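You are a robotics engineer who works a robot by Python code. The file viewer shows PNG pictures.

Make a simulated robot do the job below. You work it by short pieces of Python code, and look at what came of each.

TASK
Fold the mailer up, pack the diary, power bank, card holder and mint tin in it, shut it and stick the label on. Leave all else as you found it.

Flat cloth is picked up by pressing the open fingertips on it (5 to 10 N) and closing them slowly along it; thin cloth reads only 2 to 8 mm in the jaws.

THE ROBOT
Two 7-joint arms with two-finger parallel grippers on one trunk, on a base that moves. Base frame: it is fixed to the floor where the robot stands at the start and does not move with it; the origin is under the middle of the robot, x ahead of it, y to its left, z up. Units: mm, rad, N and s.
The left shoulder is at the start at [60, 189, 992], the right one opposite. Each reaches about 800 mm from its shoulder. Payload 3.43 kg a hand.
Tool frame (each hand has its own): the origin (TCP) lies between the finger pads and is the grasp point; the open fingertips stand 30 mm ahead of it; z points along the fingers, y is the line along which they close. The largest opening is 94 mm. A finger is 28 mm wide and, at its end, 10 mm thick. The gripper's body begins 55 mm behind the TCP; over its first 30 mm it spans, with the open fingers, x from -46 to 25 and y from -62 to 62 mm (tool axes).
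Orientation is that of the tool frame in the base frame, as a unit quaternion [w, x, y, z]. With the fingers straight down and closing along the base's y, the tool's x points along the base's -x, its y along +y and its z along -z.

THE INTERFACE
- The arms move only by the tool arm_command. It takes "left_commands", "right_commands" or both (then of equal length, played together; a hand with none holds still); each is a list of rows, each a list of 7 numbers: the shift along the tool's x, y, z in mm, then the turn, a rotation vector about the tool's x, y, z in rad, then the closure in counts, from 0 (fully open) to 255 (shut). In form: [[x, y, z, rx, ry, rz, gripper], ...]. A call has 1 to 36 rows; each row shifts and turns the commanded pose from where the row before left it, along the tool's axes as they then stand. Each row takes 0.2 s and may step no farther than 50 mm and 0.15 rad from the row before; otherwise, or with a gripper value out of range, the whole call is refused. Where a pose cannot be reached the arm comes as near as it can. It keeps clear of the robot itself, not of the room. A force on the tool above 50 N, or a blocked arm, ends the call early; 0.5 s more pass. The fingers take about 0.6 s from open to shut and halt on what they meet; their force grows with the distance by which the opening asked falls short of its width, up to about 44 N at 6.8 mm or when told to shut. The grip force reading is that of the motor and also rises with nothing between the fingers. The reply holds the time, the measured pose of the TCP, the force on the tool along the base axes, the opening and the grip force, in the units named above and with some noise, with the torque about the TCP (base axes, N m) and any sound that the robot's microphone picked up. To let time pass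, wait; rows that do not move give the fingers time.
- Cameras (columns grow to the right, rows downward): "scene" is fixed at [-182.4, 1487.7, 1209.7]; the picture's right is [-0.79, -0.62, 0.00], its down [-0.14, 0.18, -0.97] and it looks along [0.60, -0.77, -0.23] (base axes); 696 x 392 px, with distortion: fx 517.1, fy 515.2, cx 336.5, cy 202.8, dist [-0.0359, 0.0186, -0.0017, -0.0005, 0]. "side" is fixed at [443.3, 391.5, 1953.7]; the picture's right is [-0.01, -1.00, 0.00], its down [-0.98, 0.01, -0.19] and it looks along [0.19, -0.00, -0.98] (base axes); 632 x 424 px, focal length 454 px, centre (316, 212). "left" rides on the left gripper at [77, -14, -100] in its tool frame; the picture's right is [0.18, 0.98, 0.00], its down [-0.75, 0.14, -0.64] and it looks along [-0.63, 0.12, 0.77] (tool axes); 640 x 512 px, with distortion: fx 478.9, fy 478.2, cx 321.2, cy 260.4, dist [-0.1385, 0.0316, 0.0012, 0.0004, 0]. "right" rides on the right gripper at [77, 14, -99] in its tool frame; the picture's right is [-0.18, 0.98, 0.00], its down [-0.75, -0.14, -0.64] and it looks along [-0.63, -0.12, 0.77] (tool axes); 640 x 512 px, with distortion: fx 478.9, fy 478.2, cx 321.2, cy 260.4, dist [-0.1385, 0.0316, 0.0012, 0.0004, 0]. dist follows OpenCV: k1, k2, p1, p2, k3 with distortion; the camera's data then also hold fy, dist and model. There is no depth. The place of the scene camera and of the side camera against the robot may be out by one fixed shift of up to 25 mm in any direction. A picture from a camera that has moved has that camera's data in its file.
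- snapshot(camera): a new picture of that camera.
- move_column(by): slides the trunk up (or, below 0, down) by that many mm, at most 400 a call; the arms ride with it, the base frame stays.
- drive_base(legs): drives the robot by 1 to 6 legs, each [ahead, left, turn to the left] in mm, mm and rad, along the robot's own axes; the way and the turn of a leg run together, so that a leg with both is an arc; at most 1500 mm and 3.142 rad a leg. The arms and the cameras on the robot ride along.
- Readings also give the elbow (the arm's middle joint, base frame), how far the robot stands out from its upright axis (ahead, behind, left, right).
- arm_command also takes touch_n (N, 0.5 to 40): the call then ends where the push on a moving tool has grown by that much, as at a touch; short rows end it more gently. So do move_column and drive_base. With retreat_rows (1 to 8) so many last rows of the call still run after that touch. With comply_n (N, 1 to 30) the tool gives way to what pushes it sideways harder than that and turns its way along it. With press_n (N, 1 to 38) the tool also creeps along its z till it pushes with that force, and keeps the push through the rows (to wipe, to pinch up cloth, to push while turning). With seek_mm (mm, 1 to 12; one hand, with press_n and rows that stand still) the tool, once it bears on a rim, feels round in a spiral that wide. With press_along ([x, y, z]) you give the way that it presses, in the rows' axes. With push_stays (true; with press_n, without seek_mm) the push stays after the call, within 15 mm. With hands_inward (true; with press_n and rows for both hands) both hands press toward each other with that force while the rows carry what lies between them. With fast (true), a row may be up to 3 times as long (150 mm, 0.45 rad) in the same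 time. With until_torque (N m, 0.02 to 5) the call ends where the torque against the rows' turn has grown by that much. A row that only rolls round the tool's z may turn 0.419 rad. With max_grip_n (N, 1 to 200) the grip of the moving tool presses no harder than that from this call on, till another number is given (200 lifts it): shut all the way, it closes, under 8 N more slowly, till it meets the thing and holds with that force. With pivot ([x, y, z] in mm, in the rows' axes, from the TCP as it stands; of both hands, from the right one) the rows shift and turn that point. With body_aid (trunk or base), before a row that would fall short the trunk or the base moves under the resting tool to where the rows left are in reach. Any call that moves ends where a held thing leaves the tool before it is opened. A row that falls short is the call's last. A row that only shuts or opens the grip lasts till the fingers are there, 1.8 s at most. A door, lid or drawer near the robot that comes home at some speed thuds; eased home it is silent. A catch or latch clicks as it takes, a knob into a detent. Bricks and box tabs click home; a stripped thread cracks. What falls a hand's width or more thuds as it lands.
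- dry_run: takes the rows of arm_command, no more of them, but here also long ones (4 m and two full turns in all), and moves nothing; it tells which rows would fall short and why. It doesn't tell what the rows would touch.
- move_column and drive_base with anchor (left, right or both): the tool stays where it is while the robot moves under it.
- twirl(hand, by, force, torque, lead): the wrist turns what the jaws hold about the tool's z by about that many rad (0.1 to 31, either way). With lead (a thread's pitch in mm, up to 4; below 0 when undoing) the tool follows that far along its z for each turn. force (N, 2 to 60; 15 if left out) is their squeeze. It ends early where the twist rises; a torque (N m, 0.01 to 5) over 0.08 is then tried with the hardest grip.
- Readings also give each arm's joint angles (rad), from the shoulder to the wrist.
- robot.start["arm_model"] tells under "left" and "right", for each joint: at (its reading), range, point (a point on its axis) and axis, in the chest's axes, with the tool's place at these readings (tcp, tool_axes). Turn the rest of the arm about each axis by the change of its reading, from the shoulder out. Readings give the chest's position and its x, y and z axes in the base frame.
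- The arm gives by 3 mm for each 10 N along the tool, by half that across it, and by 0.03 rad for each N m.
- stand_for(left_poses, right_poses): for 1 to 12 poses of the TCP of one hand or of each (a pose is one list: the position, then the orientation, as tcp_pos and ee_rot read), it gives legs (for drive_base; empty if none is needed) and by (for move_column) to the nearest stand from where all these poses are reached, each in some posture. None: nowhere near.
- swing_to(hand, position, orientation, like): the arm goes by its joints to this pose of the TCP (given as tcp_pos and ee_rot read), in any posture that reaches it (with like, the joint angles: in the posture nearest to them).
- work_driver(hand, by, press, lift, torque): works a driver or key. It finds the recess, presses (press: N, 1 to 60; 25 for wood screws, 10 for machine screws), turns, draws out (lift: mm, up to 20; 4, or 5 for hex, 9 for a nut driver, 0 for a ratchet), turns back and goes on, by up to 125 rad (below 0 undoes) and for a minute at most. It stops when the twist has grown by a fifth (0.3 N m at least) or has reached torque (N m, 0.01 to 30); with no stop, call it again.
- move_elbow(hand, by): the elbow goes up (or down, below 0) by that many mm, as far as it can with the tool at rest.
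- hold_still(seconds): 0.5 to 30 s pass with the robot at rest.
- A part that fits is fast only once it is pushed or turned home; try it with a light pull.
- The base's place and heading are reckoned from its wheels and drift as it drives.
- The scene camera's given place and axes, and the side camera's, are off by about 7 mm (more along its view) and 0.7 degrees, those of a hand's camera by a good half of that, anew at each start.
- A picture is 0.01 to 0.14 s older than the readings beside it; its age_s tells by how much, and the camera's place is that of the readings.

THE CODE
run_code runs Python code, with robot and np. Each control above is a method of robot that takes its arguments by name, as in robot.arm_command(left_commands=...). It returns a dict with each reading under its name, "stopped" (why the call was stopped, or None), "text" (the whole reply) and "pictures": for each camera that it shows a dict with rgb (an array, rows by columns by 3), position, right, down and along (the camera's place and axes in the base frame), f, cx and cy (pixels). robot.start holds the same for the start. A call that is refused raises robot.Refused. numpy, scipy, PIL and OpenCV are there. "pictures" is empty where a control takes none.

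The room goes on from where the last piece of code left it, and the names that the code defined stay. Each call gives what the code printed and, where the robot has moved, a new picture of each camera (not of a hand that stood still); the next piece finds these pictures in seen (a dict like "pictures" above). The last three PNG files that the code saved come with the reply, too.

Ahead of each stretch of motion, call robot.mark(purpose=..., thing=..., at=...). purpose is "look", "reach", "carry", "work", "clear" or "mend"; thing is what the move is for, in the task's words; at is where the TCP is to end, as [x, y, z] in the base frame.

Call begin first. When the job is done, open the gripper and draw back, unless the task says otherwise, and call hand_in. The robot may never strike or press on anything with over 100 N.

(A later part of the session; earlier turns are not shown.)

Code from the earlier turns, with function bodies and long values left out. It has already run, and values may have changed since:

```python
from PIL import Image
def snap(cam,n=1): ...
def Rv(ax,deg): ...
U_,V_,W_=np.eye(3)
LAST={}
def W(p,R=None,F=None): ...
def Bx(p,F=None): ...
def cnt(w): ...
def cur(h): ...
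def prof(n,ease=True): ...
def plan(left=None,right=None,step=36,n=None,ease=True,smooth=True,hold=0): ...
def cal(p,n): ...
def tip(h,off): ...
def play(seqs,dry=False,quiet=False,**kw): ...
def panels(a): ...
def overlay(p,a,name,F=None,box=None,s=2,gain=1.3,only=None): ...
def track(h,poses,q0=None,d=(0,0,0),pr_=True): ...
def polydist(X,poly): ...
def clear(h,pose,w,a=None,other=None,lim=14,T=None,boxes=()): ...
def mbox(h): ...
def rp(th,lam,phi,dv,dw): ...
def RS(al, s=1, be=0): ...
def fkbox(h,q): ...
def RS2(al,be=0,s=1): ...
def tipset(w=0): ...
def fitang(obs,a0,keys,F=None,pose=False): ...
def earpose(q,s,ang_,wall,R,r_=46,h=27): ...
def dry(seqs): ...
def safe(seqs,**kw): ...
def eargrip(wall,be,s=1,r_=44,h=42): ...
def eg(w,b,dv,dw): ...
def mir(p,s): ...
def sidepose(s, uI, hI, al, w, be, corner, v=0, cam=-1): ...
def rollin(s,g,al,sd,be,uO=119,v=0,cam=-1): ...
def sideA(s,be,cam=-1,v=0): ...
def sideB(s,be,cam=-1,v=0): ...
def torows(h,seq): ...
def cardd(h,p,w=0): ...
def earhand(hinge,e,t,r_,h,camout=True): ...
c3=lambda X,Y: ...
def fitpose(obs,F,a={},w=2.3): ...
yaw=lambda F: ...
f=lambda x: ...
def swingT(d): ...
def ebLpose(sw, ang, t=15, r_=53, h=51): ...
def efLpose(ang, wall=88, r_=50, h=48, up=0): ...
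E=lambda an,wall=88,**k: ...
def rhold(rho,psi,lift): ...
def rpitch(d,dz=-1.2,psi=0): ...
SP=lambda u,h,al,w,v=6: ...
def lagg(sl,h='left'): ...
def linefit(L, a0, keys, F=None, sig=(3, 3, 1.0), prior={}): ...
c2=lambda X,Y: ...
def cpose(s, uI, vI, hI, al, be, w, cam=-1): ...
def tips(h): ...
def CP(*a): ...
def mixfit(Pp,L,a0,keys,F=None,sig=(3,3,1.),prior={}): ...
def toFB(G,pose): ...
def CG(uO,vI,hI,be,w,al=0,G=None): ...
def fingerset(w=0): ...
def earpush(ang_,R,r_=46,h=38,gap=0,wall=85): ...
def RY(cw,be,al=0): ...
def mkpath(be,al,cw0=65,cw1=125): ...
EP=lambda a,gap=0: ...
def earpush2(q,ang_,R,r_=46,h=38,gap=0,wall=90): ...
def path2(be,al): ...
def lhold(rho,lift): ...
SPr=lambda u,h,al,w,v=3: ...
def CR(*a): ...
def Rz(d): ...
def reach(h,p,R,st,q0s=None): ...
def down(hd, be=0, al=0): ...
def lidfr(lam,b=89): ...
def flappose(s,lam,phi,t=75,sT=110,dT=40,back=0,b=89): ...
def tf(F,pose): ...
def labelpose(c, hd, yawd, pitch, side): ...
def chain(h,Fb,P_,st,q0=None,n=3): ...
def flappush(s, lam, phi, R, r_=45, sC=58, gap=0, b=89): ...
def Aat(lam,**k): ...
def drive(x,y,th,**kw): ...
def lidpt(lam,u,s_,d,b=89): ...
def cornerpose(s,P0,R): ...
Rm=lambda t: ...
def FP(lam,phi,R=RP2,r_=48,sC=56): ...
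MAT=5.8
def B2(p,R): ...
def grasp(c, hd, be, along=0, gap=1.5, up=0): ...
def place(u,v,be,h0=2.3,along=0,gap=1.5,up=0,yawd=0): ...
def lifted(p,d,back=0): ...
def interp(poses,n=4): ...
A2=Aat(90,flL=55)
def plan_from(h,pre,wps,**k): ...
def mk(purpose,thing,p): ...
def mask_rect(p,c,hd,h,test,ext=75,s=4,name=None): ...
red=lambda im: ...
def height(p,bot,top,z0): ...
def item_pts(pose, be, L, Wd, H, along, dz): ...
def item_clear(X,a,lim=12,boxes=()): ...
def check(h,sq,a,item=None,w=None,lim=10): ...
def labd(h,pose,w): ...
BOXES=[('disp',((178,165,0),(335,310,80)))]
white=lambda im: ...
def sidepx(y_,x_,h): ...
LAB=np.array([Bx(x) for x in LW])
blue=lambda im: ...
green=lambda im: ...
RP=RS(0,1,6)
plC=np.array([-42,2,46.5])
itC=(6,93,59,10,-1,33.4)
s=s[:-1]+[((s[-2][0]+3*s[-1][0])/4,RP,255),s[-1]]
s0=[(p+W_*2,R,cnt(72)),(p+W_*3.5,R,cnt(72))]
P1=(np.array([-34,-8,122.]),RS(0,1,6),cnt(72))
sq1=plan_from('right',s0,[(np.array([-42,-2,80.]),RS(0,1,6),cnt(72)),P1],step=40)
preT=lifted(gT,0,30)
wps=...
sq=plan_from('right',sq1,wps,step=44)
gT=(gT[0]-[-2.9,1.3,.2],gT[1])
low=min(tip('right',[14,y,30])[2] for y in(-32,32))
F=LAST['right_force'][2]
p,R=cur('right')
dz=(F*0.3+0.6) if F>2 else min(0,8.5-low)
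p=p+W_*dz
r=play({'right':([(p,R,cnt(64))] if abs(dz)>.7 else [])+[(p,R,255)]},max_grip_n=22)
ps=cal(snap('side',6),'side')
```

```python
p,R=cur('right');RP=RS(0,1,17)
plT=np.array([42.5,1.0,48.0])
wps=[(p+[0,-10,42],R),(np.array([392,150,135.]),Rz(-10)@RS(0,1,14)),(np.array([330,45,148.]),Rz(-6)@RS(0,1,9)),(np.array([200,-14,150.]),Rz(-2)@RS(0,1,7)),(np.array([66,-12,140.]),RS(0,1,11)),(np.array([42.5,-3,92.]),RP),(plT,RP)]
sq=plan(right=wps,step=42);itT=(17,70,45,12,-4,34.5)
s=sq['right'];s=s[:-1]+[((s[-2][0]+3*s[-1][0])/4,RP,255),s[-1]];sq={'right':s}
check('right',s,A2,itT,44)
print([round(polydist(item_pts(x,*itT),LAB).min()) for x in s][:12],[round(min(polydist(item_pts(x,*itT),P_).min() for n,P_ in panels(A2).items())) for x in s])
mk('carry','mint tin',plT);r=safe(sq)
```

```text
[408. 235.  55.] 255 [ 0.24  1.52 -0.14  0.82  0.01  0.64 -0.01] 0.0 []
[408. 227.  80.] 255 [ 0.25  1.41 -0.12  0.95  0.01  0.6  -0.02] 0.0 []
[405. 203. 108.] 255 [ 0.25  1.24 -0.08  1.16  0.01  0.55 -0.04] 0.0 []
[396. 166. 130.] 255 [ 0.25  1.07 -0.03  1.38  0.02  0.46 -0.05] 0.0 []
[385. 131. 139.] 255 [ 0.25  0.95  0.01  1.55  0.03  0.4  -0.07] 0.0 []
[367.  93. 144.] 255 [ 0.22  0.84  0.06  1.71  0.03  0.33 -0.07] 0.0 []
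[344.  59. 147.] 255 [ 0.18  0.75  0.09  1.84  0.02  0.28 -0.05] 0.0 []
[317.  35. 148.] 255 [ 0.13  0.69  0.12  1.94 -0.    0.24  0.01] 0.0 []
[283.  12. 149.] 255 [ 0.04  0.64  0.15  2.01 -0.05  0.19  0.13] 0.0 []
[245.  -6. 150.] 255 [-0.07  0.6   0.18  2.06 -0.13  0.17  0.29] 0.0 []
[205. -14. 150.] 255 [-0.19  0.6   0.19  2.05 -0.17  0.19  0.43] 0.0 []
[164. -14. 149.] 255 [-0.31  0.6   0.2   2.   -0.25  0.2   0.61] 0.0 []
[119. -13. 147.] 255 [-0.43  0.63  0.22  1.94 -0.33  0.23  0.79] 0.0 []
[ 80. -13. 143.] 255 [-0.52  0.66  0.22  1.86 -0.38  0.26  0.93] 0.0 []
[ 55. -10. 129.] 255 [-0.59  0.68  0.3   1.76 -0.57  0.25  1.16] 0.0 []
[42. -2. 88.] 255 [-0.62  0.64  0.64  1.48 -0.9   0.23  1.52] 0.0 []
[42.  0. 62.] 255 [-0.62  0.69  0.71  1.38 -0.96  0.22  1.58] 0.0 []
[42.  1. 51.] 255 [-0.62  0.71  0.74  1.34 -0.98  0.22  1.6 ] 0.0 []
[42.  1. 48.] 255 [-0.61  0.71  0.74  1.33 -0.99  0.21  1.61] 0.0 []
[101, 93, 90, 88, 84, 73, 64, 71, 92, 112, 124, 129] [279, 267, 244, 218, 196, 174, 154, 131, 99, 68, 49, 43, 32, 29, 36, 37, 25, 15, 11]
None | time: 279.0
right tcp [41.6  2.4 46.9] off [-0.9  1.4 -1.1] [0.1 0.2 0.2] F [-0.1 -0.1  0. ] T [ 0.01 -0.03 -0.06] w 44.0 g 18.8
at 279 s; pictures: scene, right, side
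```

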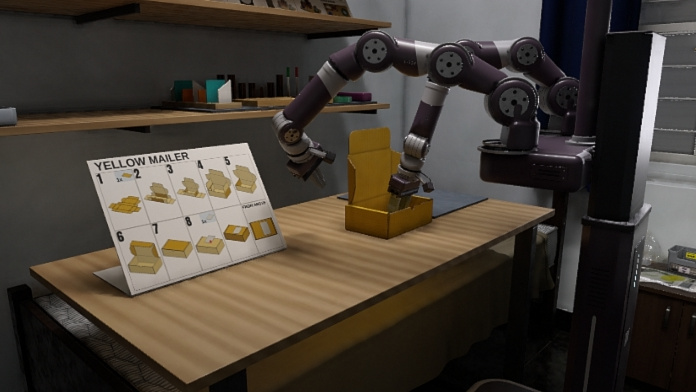

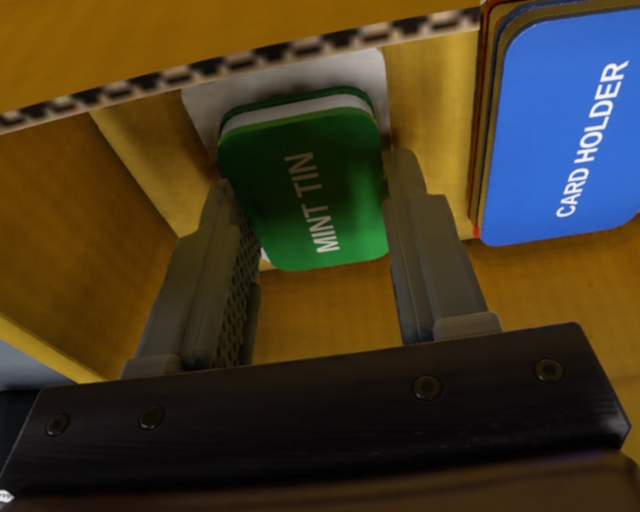

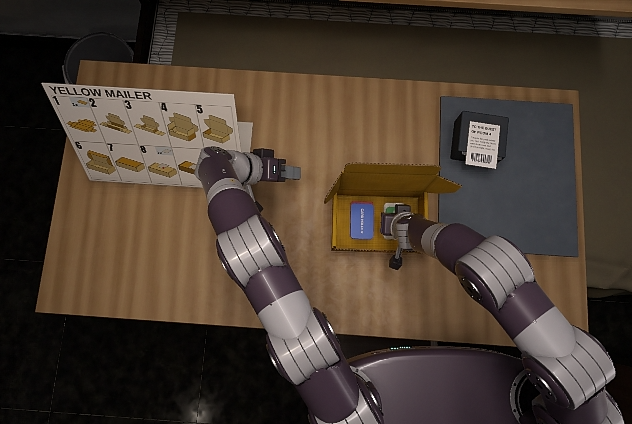

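```python
def RF(s,al,be,roll):
    R=RS(al,s,be);Ra,Rb=R@Rv([0,0,1],roll),R@Rv([0,0,1],-roll)
    return Ra if (Ra[0,0]*-s>Rb[0,0]*-s)==(roll>0) else Rb
def fmesh(w=0):
    L=np.linspace;o=[]
    for z in L(-55,30,52):
        t=16 if z<12 else (10 if z<25 else 5+np.sqrt(max(0,25-(z-25)**2)))
        for x in L(-14,14,8):
            for y in(L(0,t,5) if abs(x)>13.9 or z>29.9 else [0,t]): o+=[[x,w/2+y,z],[x,-w/2-y,z]]
    return np.array(o)
FM=fmesh()
def flapang(s,lam,pose):
    H,S,Dn=lidfr(lam);X=FM@pose[1].T+pose[0]-H;a=s*X[:,0]-105;b=X@Dn;sc=X@S;r=np.hypot(a,b)
    dep=np.interp(sc,[2.2,4.7,16.7,37.7,64.7,115.7,137.7],[0,13,30,47,63,63,0]);ok=r<dep
    if not ok.any(): return None
    ps_=np.degrees(np.arctan2(b,a)+np.arcsin(1.15/r));ps_[~ok]=-999;i=ps_.argmax()
    return round(ps_[i],1),round(r[i]),round(sc[i]),FM[i].round().tolist()
def fpush(s,lam,phi,R,r_=45,sC=95):
    # pose whose leading tip corner (rounded) lies on the flap's outer face
    H,S,Dn=lidfr(lam);f=np.radians(phi);e=s*U_*np.cos(f)+Dn*np.sin(f);n=s*U_*np.sin(f)-Dn*np.cos(f)
    T=FM[FM[:,2]>24];c=T[((T@R.T)@n).argmin()]
    return H+s*105*U_+S*sC+e*r_+n*1.15-R@c,R,255
for al,be,ro in[(42,12,20),(42,20,20),(42,28,20),(35,12,20),(35,20,25),(50,20,20),(50,30,20)]:
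    for h,s in(('right',1),('left',-1)):
        R=RF(s,al,be,ro)
        P_=[fpush(s,90,-5,R,50),fpush(s,86,45,R,48),fpush(s,84,97,R),fpush(s,60,97,R),fpush(s,38,97,R)]
        o=track(h,P_[(0 if s>0 else 1):],q0=[0,.6,.3,1.6,-.8,.7,.8] if s>0 else None,pr_=False)
        print(al,be,ro,h,[round(e,1) for q,e in o],o[0][0].round(2),o[-1][0].round(2))
```

```text
42 12 20 right [np.float64(0.0), np.float64(0.0), np.float64(0.0), np.float64(0.0), np.float64(0.0)] [ 0.1   0.53  0.71  1.25  1.1   0.87 -0.63] [-0.    0.34  1.13  1.39  1.54  0.73 -1.13]
42 12 20 left [np.float64(0.0), np.float64(0.0), np.float64(0.0), np.float64(0.0)] [ 0.44  0.83  0.21  1.53 -2.25 -1.02  2.27] [ 0.43  0.81  0.4   1.69 -2.03 -0.84  1.93]
42 20 20 right [np.float64(0.0), np.float64(0.0), np.float64(0.0), np.float64(0.0), np.float64(0.0)] [ 0.1   0.39  0.92  1.21  1.24  0.81 -0.84] [-0.    0.19  1.36  1.3   1.69  0.73 -1.33]
42 20 20 left [np.float64(0.0), np.float64(0.0), np.float64(0.0), np.float64(0.0)] [ 0.47  0.78  0.26  1.59 -2.11 -0.97  2.04] [ 0.46  0.76  0.47  1.72 -1.87 -0.84  1.66]
42 28 20 right [np.float64(0.0), np.float64(0.0), np.float64(0.0), np.float64(0.0), np.float64(0.0)] [ 0.11  0.17  1.31  0.98  1.32  0.8  -0.95] [-0.01  0.02  1.63  1.17  1.81  0.74 -1.48]
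42 28 20 left [np.float64(0.0), np.float64(0.0), np.float64(0.0), np.float64(0.0)] [ 0.49  0.74  0.33  1.63 -1.96 -0.95  1.8 ] [ 0.49  0.73  0.55  1.74 -1.72 -0.87  1.41]
35 12 20 right [np.float64(0.0), np.float64(0.0), np.float64(0.0), np.float64(0.0), np.float64(0.0)] [ 0.05  0.45  0.78  1.23  0.99  0.76 -0.49] [-0.07  0.2   1.26  1.33  1.47  0.59 -0.97]
35 12 20 left [np.float64(0.0), np.float64(0.0), np.float64(0.0), np.float64(0.0)] [ 0.4   0.76  0.22  1.6  -2.28 -0.89  2.32] [ 0.38  0.72  0.44  1.75 -1.99 -0.71  1.93]
35 20 25 right [np.float64(0.0), np.float64(0.0), np.float64(0.0), np.float64(0.0), np.float64(0.0)] [ 0.05  0.32  0.95  1.22  1.16  0.68 -0.64] [-0.08  0.03  1.49  1.26  1.67  0.57 -1.13]
35 20 25 left [np.float64(0.0), np.float64(0.0), np.float64(0.0), np.float64(0.0)] [ 0.43  0.7   0.27  1.68 -2.1  -0.83  2.14] [ 0.41  0.67  0.52  1.78 -1.77 -0.71  1.7 ]
50 20 20 right [np.float64(0.0), np.float64(0.0), np.float64(0.0), np.float64(0.0), np.float64(0.0)] [ 0.15  0.81  0.22  1.66  1.38  0.93 -1.09] [ 0.07  0.78  0.53  1.84  1.83  0.93 -1.68]
50 20 20 left [np.float64(0.0), np.float64(0.0), np.float64(0.0), np.float64(0.0)] [ 0.5   0.89  0.24  1.5  -2.12 -1.13  2.03] [ 0.5   0.88  0.42  1.64 -1.96 -0.98  1.7 ]
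50 30 20 right [np.float64(1.7), np.float64(0.7), np.float64(0.0), np.float64(0.0), np.float64(0.0)] [ 0.19  0.8   0.29  1.7   1.57  0.93 -1.44] [ 0.07  0.31  1.36  1.31  1.82  0.93 -1.67]
50 30 20 left [np.float64(0.0), np.float64(0.0), np.float64(0.0), np.float64(0.0)] [ 0.53  0.84  0.31  1.54 -1.99 -1.11  1.77] [ 0.53  0.86  0.49  1.66 -1.82 -1.01  1.43]
at 279 s; pictures: none, as the robot has not moved
```

```python
ps=cal(snap('side',6),'side');pc=cal(snap('scene',6),'scene');pl=cal(snap('left',3),'left')
only=['lid','tuck','flL','flR','b','f']
overlay(ps,A2,'a.png',box=(305,150,480,265),s=7,only=only);overlay(pc,A2,'b.png',box=(325,115,455,245),s=7,only=only);overlay(pl,A2,'c.png',s=2,only=only)
```

```text
at 279 s; pictures: a.png, b.png, c.png
```

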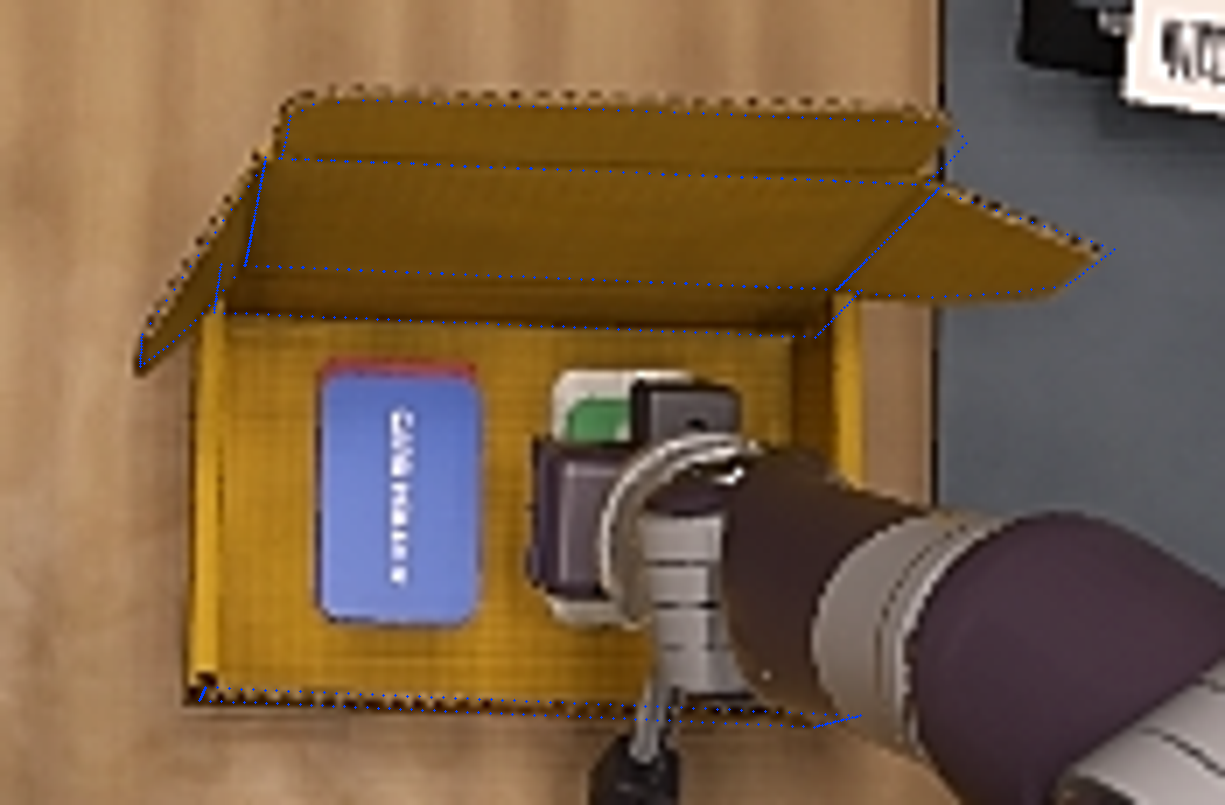

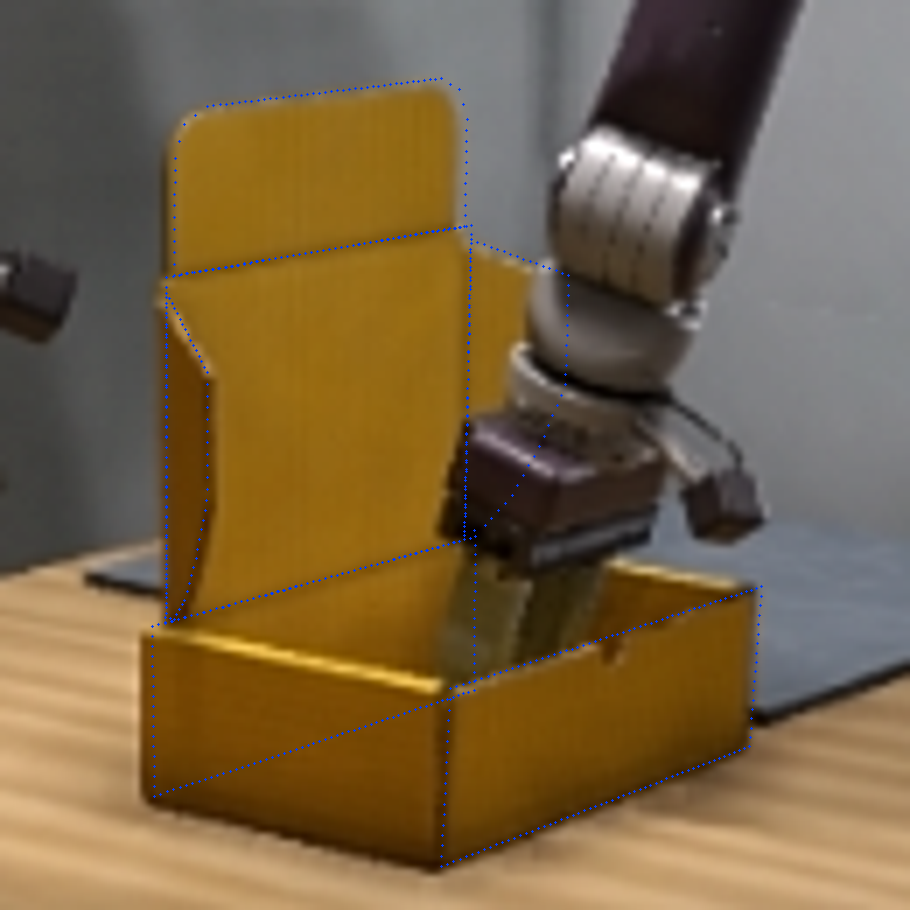

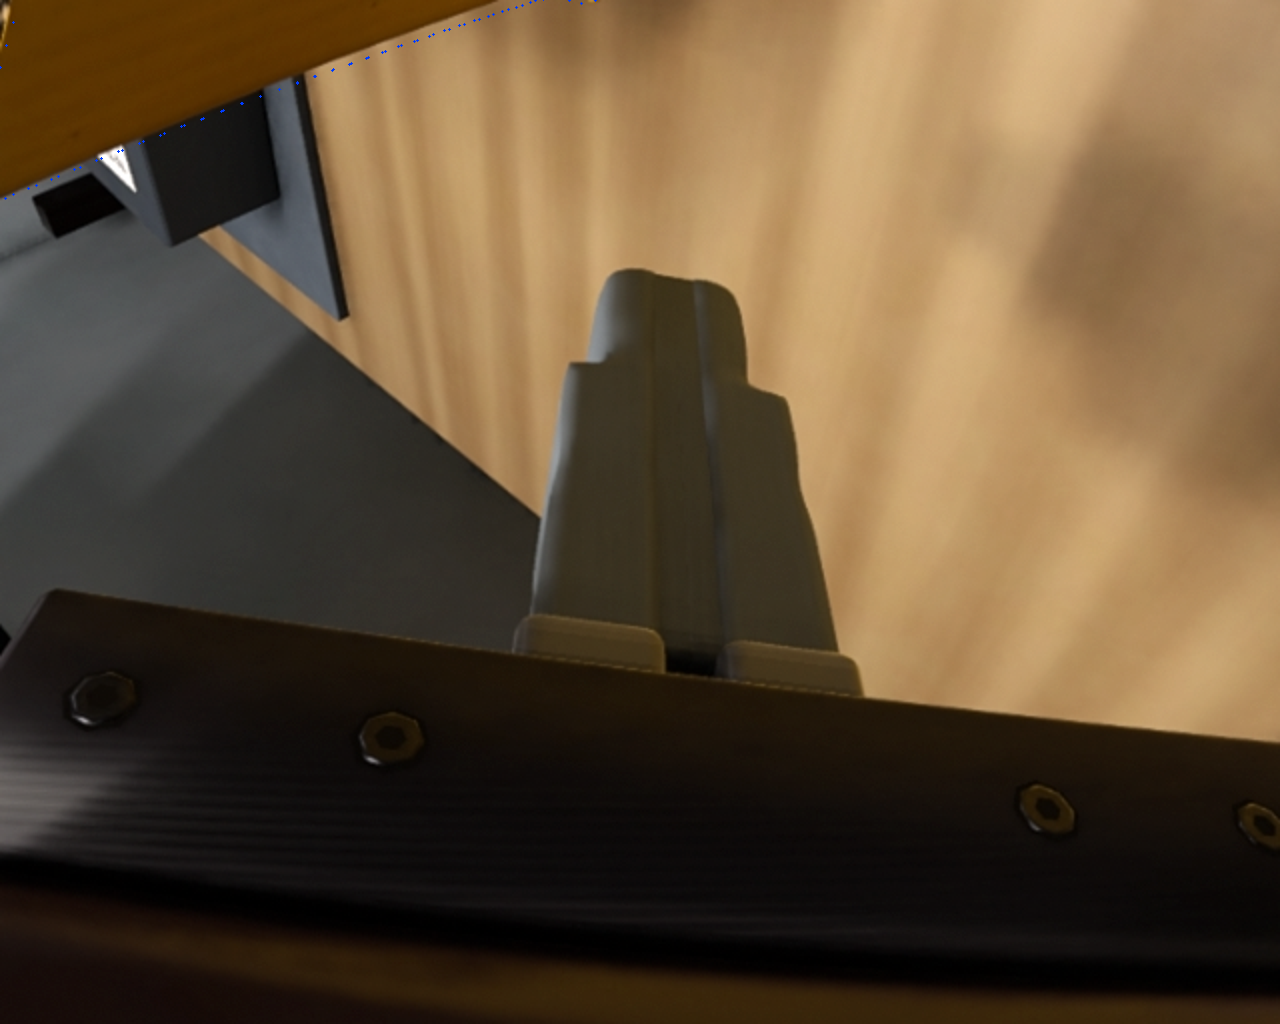

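```python
RR,RL=RF(1,41,12,20),RF(-1,42,12,20)
preR=fpush(1,90,-4,RR,50,95);preL=fpush(-1,90,40,RL,48,95)
print(preR[0],preL[0],flapang(1,90,preR),flapang(-1,90,preL),cur('left')[0])
ts=np.linspace(0,1,11)[1:]
def stage1(t):
    lam=90-7*t;fr=-4+100*t;fl=40+56*max(0,(t-.15)/.85)
    return lam,fr,fl,fpush(1,lam,fr,RR,50-4*t,95),fpush(-1,lam,fl,RL,48-2*t,95)
for t in ts:
    lam,fr,fl,a,b=stage1(t);A=Aat(lam,flR=max(10,fr),flL=max(55,fl))
    print(round(lam),round(fr),round(fl),a[0].round(0),flapang(1,lam,a),flapang(-1,lam,b),[c for c in clear('right',a,0,A,lim=12)+clear('left',b,0,A,lim=12) if not(c[0]=='f' and '/fl' in c)])
for lam in(75,65,55,45,38,34):
    a,b=fpush(1,lam,96,RR,46,95),fpush(-1,lam,96,RL,46,95);A=Aat(lam,flR=96,flL=96)
    print(lam,a[0].round(0),flapang(1,lam,a),flapang(-1,lam,b),[c for c in clear('right',a,0,A,lim=14)+clear('left',b,0,A,lim=14) if not(c[0]=='f' and '/fl' in c)])
p,R=cur('right')
s0=[(p+W_*1,R,cnt(60)),(p+W_*2.5,R,cnt(60))]
P1=(np.array([52,-10,124.]),RS(0,1,9),cnt(60))
sq1=plan_from('right',s0,[(np.array([42.5,-5,80.]),RS(0,1,15),cnt(60)),P1],step=40)
wR=[(np.array([130,-8,160.]),RF(1,6,6,3),cnt(25)),(np.array([208,20,182.]),RF(1,24,8,10),255),(np.array([218,78,192.]),RF(1,38,11,18),255),(preR[0]+[12,6,4],RR,255),preR]
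sq=plan_from('right',sq1,wR,step=36)
check('right',sq,A2,lim=14);print(dry({'right':sq+[stage1(t)[3] for t in ts]+[fpush(1,l,96,RR,46,95) for l in(70,55,38)]}))
```

```text
[167.72127036  91.16603379 193.69815555] [-171.12057879   52.27389632  183.04797821] (np.float64(-0.1), 63, 101, [14.0, -16.0, 12.0]) (np.float64(40.0), 48, 95, [14.0, -9.0, 28.0]) [-225.10536645   85.15001225  168.17283854]
89 6 40 [167.  81. 194.] (np.float64(7.7), 63, 101, [14.0, -16.0, 12.0]) (np.float64(40.0), 48, 95, [14.0, -9.0, 28.0]) []
89 16 43 [172.  70. 194.] (np.float64(16.0), 49, 95, [14.0, -5.0, 30.0]) (np.float64(43.3), 48, 95, [14.0, -9.0, 28.0]) []
88 26 50 [178.  58. 183.] (np.float64(26.0), 49, 95, [14.0, 9.0, 28.0]) (np.float64(49.9), 47, 95, [14.0, -9.0, 28.0]) []
87 36 56 [173.  50. 182.] (np.float64(36.0), 48, 95, [14.0, 9.0, 28.0]) (np.float64(56.5), 47, 95, [14.0, -9.0, 28.0]) []
86 46 63 [168.  43. 181.] (np.float64(46.0), 48, 95, [14.0, 9.0, 28.0]) (np.float64(63.1), 47, 95, [14.0, -9.0, 28.0]) []
86 56 70 [161.  36. 180.] (np.float64(56.0), 48, 95, [14.0, 9.0, 28.0]) (np.float64(69.6), 47, 95, [14.0, -9.0, 28.0]) []
85 66 76 [154.  32. 180.] (np.float64(66.0), 47, 95, [14.0, 9.0, 28.0]) (np.float64(76.2), 47, 95, [14.0, -9.0, 28.0]) []
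84 76 83 [146.  28. 179.] (np.float64(76.0), 47, 95, [14.0, 9.0, 28.0]) (np.float64(82.8), 46, 95, [14.0, -9.0, 28.0]) []
84 86 89 [138.  26. 178.] (np.float64(86.0), 46, 95, [14.0, 9.0, 28.0]) (np.float64(89.4), 46, 95, [14.0, -9.0, 28.0]) []
83 96 96 [130.  25. 177.] (np.float64(96.0), 46, 95, [14.0, 9.0, 28.0]) (np.float64(96.0), 46, 95, [14.0, -9.0, 28.0]) []
75 [130.  13. 168.] (np.float64(96.0), 46, 95, [14.0, 9.0, 28.0]) (np.float64(96.0), 46, 95, [14.0, -9.0, 28.0]) []
65 [130.   0. 155.] (np.float64(96.0), 46, 95, [14.0, 9.0, 28.0]) (np.float64(96.0), 46, 95, [14.0, -9.0, 28.0]) []
55 [130. -10. 140.] (np.float64(96.0), 46, 95, [14.0, 9.0, 28.0]) (np.float64(96.0), 46, 95, [14.0, -9.0, 28.0]) []
45 [130. -17. 123.] (np.float64(96.0), 46, 95, [14.0, 9.0, 28.0]) (np.float64(96.0), 46, 95, [14.0, -9.0, 28.0]) []
38 [130. -21. 111.] (np.float64(96.0), 46, 95, [14.0, 9.0, 28.0]) (np.float64(96.0), 46, 95, [14.0, -9.0, 28.0]) ['f+/oR 13', 'f+/sR 13', 'f+/iR 14', 'f-/efR 11', 'f-/oR 7', 'f-/sR 7', 'f-/iR 8', 'f+/efL 10', 'f+/oL 7', 'f+/sL 7', 'f+/iL 8', 'f-/oL 13', 'f-/sL 13', 'f-/iL 13']
34 [130. -22. 104.] (np.float64(96.0), 46, 95, [14.0, 9.0, 28.0]) (np.float64(96.0), 46, 95, [14.0, -9.0, 28.0]) ['f+/efR 12', 'f+/oR 6', 'f+/sR 6', 'f+/iR 6', 'f-/efR 3', 'f-/oR 0', 'f-/sR 0', 'f-/iR 5', 'f+/efL 3', 'f+/oL 0', 'f+/sL 0', 'f+/iL 4', 'f-/efL 12', 'f-/oL 6', 'f-/sL 6', 'f-/iL 6']
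[43.  1. 49.] 92 [-0.61  0.79  0.57  1.46 -1.18  0.19  1.8 ] 0.0 []
[43.  1. 51.] 92 [-0.61  0.79  0.57  1.47 -1.17  0.19  1.79] 0.0 []
[43. -6. 87.] 92 [-0.6   0.81  0.31  1.69 -0.81  0.2   1.43] 0.0 []
[ 52. -10. 124.] 92 [-0.56  0.76  0.2   1.77 -0.3   0.3   0.89] 0.0 []
[ 62. -10. 129.] 104 [-0.54  0.74  0.2   1.8  -0.25  0.28  0.81] 0.0 []
[ 83. -10. 140.] 128 [-0.47  0.69  0.19  1.86 -0.12  0.26  0.64] 0.0 []
[112.  -9. 153.] 164 [-0.38  0.62  0.21  1.91  0.1   0.26  0.36] 0.0 []
[140.  -7. 163.] 195 [-0.27  0.54  0.29  1.91  0.39  0.28  0.  ] 0.0 []
[171.  -0. 171.] 217 [-0.13  0.43  0.45  1.84  0.7   0.35 -0.4 ] 0.0 []
[198.  11. 178.] 239 [ 0.    0.4   0.51  1.78  0.86  0.46 -0.63] 0.0 []
[210.  24. 183.] 255 [ 0.09  0.43  0.52  1.71  0.95  0.57 -0.73] 0.0 []
[215.  48. 187.] 255 [ 0.15  0.51  0.49  1.62  0.99  0.69 -0.75] 0.0 []
[218.  73. 191.] 255 [ 0.18  0.6   0.46  1.52  1.02  0.8  -0.73] 0.0 []
[200.  92. 196.] 255 [ 0.16  0.65  0.43  1.45  1.06  0.85 -0.69] 0.0 []
[177.  97. 197.] 255 [ 0.11  0.66  0.43  1.44  1.11  0.84 -0.67] 0.0 []
[168.  91. 194.] 255 [ 0.09  0.65  0.45  1.46  1.14  0.82 -0.7 ] 0.0 ['f+/flR 13', 'f-/flR 12']
True
at 279 s; pictures: scene, side
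```

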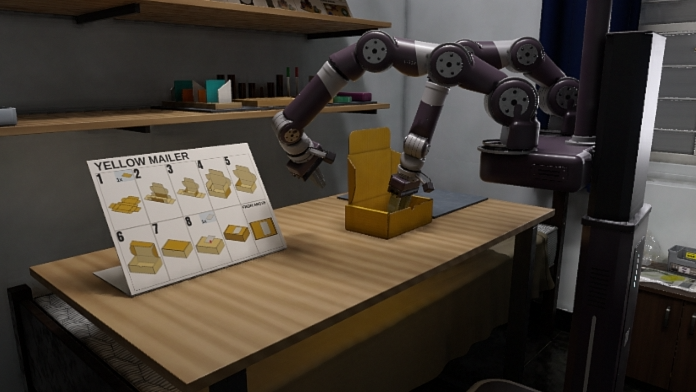

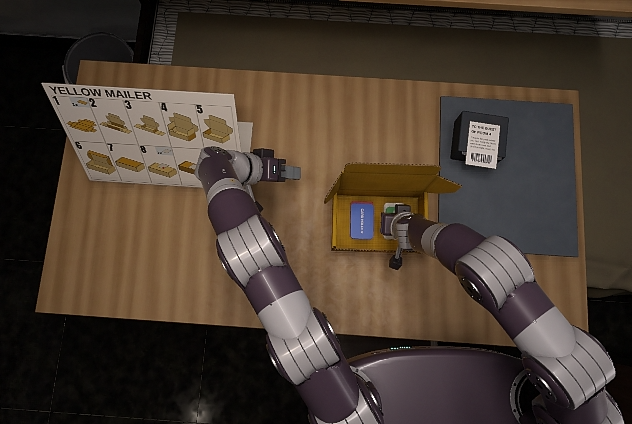

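```python
def fpush2(s,lam,phi,R,r_=46,sC=100):
    H,S,Dn=lidfr(lam);f=np.radians(phi);e=s*U_*np.cos(f)+Dn*np.sin(f);n=s*U_*np.sin(f)-Dn*np.cos(f)
    return H+s*105*U_+S*sC+e*r_+n*1.15-R@np.array([14,9.*s,28]),R,255
def stage1(t):
    lam=90-7*t;fr=-12+108*t;fl=40+56*max(0,(t-.2)/.8)
    return lam,fr,fl,fpush2(1,lam,fr,RR,48-2*t),fpush2(-1,lam,fl,RL,48-2*t)
for t in np.linspace(0,1,11):
    lam,fr,fl,a,b=stage1(t);print(round(lam),round(fr),round(fl),a[0].round(0),flapang(1,lam,a),flapang(-1,lam,b))
preR,preL=stage1(0)[3:]
wR=[(np.array([130,-8,160.]),RF(1,6,6,3),cnt(25)),(np.array([208,20,184.]),RF(1,24,8,10),255),(np.array([220,76,192.]),RF(1,38,11,18),255),(preR[0]+[14,5,3],RR,255),preR]
mk('clear','mint tin',P1[0]);r=safe({'right':sq1})
if not r['stopped']:
    sq=plan(right=wR,left=[preL],step=36)
    check('right',sq['right'][-7:],A2,lim=12);check('left',sq['left'][-3:],A2,lim=12)
    mk('reach','mailer',preR[0]);r=safe(sq,max_grip_n=20)
    print(LAST['right_joint angles'],LAST['left_joint angles'])
```

```text
90 -12 40 [180.  93. 188.] (np.float64(-5.1), 63, 94, [14.0, -8.0, 22.0]) (np.float64(40.0), 48, 100, [14.0, -9.0, 28.0])
89 -1 40 [181.  83. 188.] (np.float64(3.0), 62, 88, [14.0, -10.0, 27.0]) (np.float64(40.0), 48, 100, [14.0, -9.0, 28.0])
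89 10 40 [180.  73. 188.] (np.float64(11.4), 62, 88, [14.0, -10.0, 27.0]) (np.float64(40.0), 48, 100, [14.0, -9.0, 28.0])
88 20 47 [178.  63. 187.] (np.float64(20.5), 49, 96, [14.0, 5.0, 30.0]) (np.float64(47.0), 47, 100, [14.0, -9.0, 28.0])
87 31 54 [174.  54. 187.] (np.float64(31.2), 47, 100, [14.0, 9.0, 28.0]) (np.float64(54.0), 47, 100, [14.0, -9.0, 28.0])
86 42 61 [169.  45. 186.] (np.float64(42.0), 47, 100, [14.0, 9.0, 28.0]) (np.float64(61.1), 47, 100, [14.0, -9.0, 28.0])
86 53 68 [163.  38. 185.] (np.float64(52.9), 47, 100, [14.0, 9.0, 28.0]) (np.float64(68.1), 47, 100, [14.0, -9.0, 28.0])
85 64 75 [155.  33. 184.] (np.float64(63.6), 47, 100, [14.0, 9.0, 28.0]) (np.float64(75.1), 47, 100, [14.0, -9.0, 28.0])
84 74 82 [147.  28. 183.] (np.float64(74.4), 46, 100, [14.0, 9.0, 28.0]) (np.float64(82.0), 46, 100, [14.0, -9.0, 28.0])
84 85 89 [138.  26. 182.] (np.float64(85.2), 46, 100, [14.0, 9.0, 28.0]) (np.float64(89.0), 46, 100, [14.0, -9.0, 28.0])
83 96 96 [130.  24. 182.] (np.float64(96.0), 46, 100, [14.0, 9.0, 28.0]) (np.float64(96.0), 46, 100, [14.0, -9.0, 28.0])
None | time: 280.3
right tcp [ 52.5  -8.3 123.8] off [ 0.5  1.7 -0.2] [-0.1 -0.1  0.1] F [-0.1 -0.  -0.3] T [-0.02  0.01 -0.01] w 60.2 g 0.1
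[181.   3. 175.] 224 [-0.09  0.37  0.54  1.77  0.74  0.4  -0.45] 0.0 []
[205.  16. 182.] 248 [ 0.04  0.37  0.59  1.7   0.87  0.52 -0.65] 0.0 []
[214.  34. 187.] 255 [ 0.12  0.42  0.58  1.62  0.95  0.64 -0.72] 0.0 []
[219.  61. 191.] 255 [ 0.17  0.51  0.55  1.52  0.99  0.76 -0.72] 0.0 []
[213.  87. 192.] 255 [ 0.18  0.61  0.51  1.41  1.04  0.85 -0.7 ] 0.0 []
[191.  98. 191.] 255 [ 0.14  0.65  0.5   1.37  1.08  0.86 -0.67] 0.0 []
[180.  93. 188.] 255 [ 0.12  0.63  0.52  1.39  1.11  0.84 -0.69] 0.0 []
[-177.   56.  185.] 255 [ 0.45  0.87  0.18  1.46 -2.28 -1.07  2.28] 0.0 []
[-173.   53.  187.] 255 [ 0.44  0.86  0.18  1.48 -2.27 -1.06  2.3 ] 0.0 []
[-171.   52.  188.] 255 [ 0.44  0.85  0.19  1.49 -2.27 -1.05  2.31] 0.0 []
None | time: 282.9
left tcp [-168.9   50.9  184.9] off [ 2.2 -1.4 -2.7] [ 0.6 -0.1  0.3] F [ 0.2  0.2 -0.7] T [-0.01 -0.    0.02] w 0.0 g 33.9
right tcp [179.8  92.4 189.7] off [-0.3 -0.8  1.6] [-0.3 -0.   0.3] F [1.1 0.2 0.2] T [0.04 0.02 0.01] w 5.8 g 0.0
[0.115, 0.817, 0.126, 1.655, 1.154, 0.817, -0.756] [0.443, 0.84, 0.201, 1.497, -2.255, -1.042, 2.292]
at 283 s; pictures: scene, right, left, side
```

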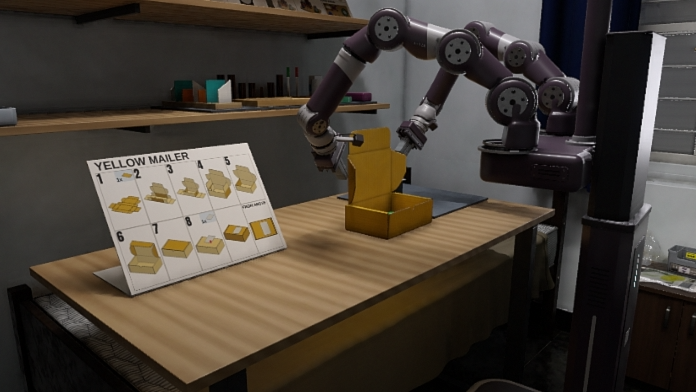

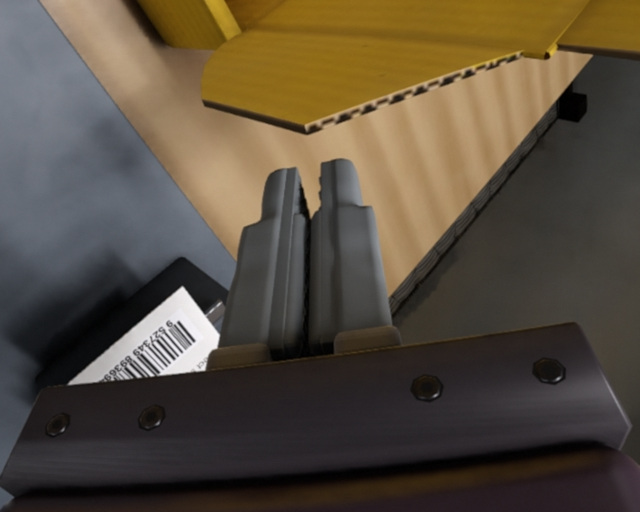

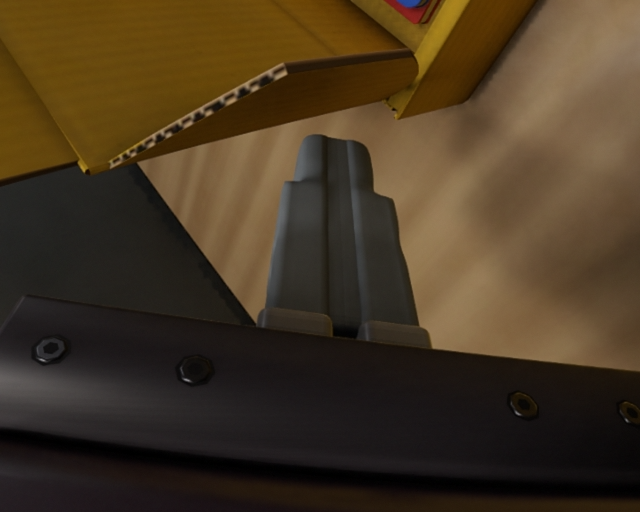

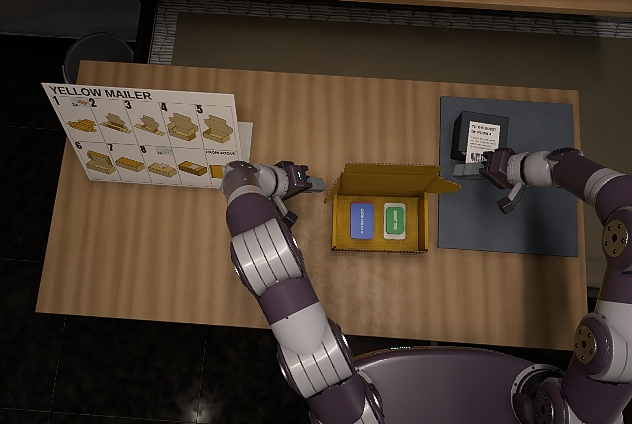

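```python
pr=cal(snap('right',3),'right');pl=cal(snap('left',3),'left')
only=['lid','tuck','flL','flR','sL','sR']
a=overlay(pr,A2,None,box=(0,0,640,260),s=2,only=only);b=overlay(pl,A2,None,box=(0,0,640,260),s=2,only=only)
Image.fromarray(np.vstack([a,b])).save('a.png')
```

```text
at 283 s; pictures: a.png
```

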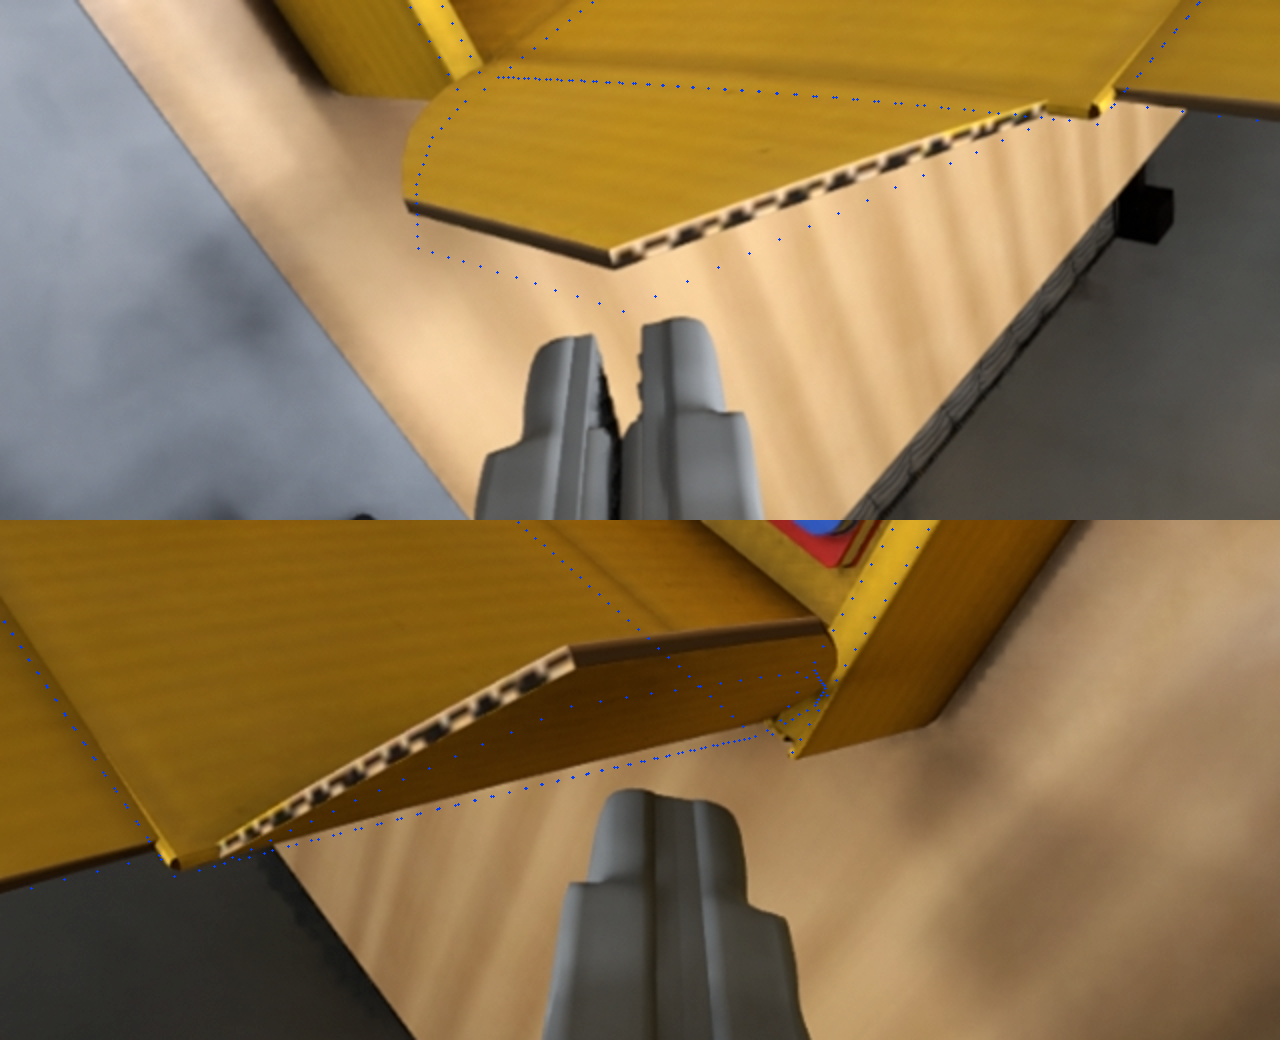

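```python
tt=prof(13);S1=[stage1(t) for t in tt]
sq={'right':[s[3] for s in S1],'left':[s[4] for s in S1]}
mk('work','mailer',S1[-1][3][0]);r=safe(sq,max_grip_n=200)
pr=cal(snap('right',3),'right');pl=cal(snap('left',3),'left');ps=cal(snap('side',4),'side')
A3=Aat(83,flL=96,flR=96)
a=overlay(pr,A3,None,box=(0,0,640,300),s=2,only=only);b=overlay(pl,A3,None,box=(0,0,640,300),s=2,only=only)
Image.fromarray(np.vstack([a,b])).save('a.png');overlay(ps,A3,'b.png',box=(305,150,480,265),s=7,only=only+['f'])
```

```text
None | time: 286.0
right tcp [126.6  25.  181. ] off [-3.1  0.6 -0.7] [0.2 0.2 0.3] F [ 0.1  0.3 -0.1] T [-0.01 -0.02  0.02] w 0.0 g 8.4
left tcp [-128.2   24.1  178.8] off [ 1.7 -0.4 -2.5] [ 0.6 -0.1  0.3] F [-1.3  0.3 -0.7] T [-0.    0.02  0.  ] w 0.0 g 34.0
at 286 s; pictures: scene, right, left, side, a.png, b.png
```

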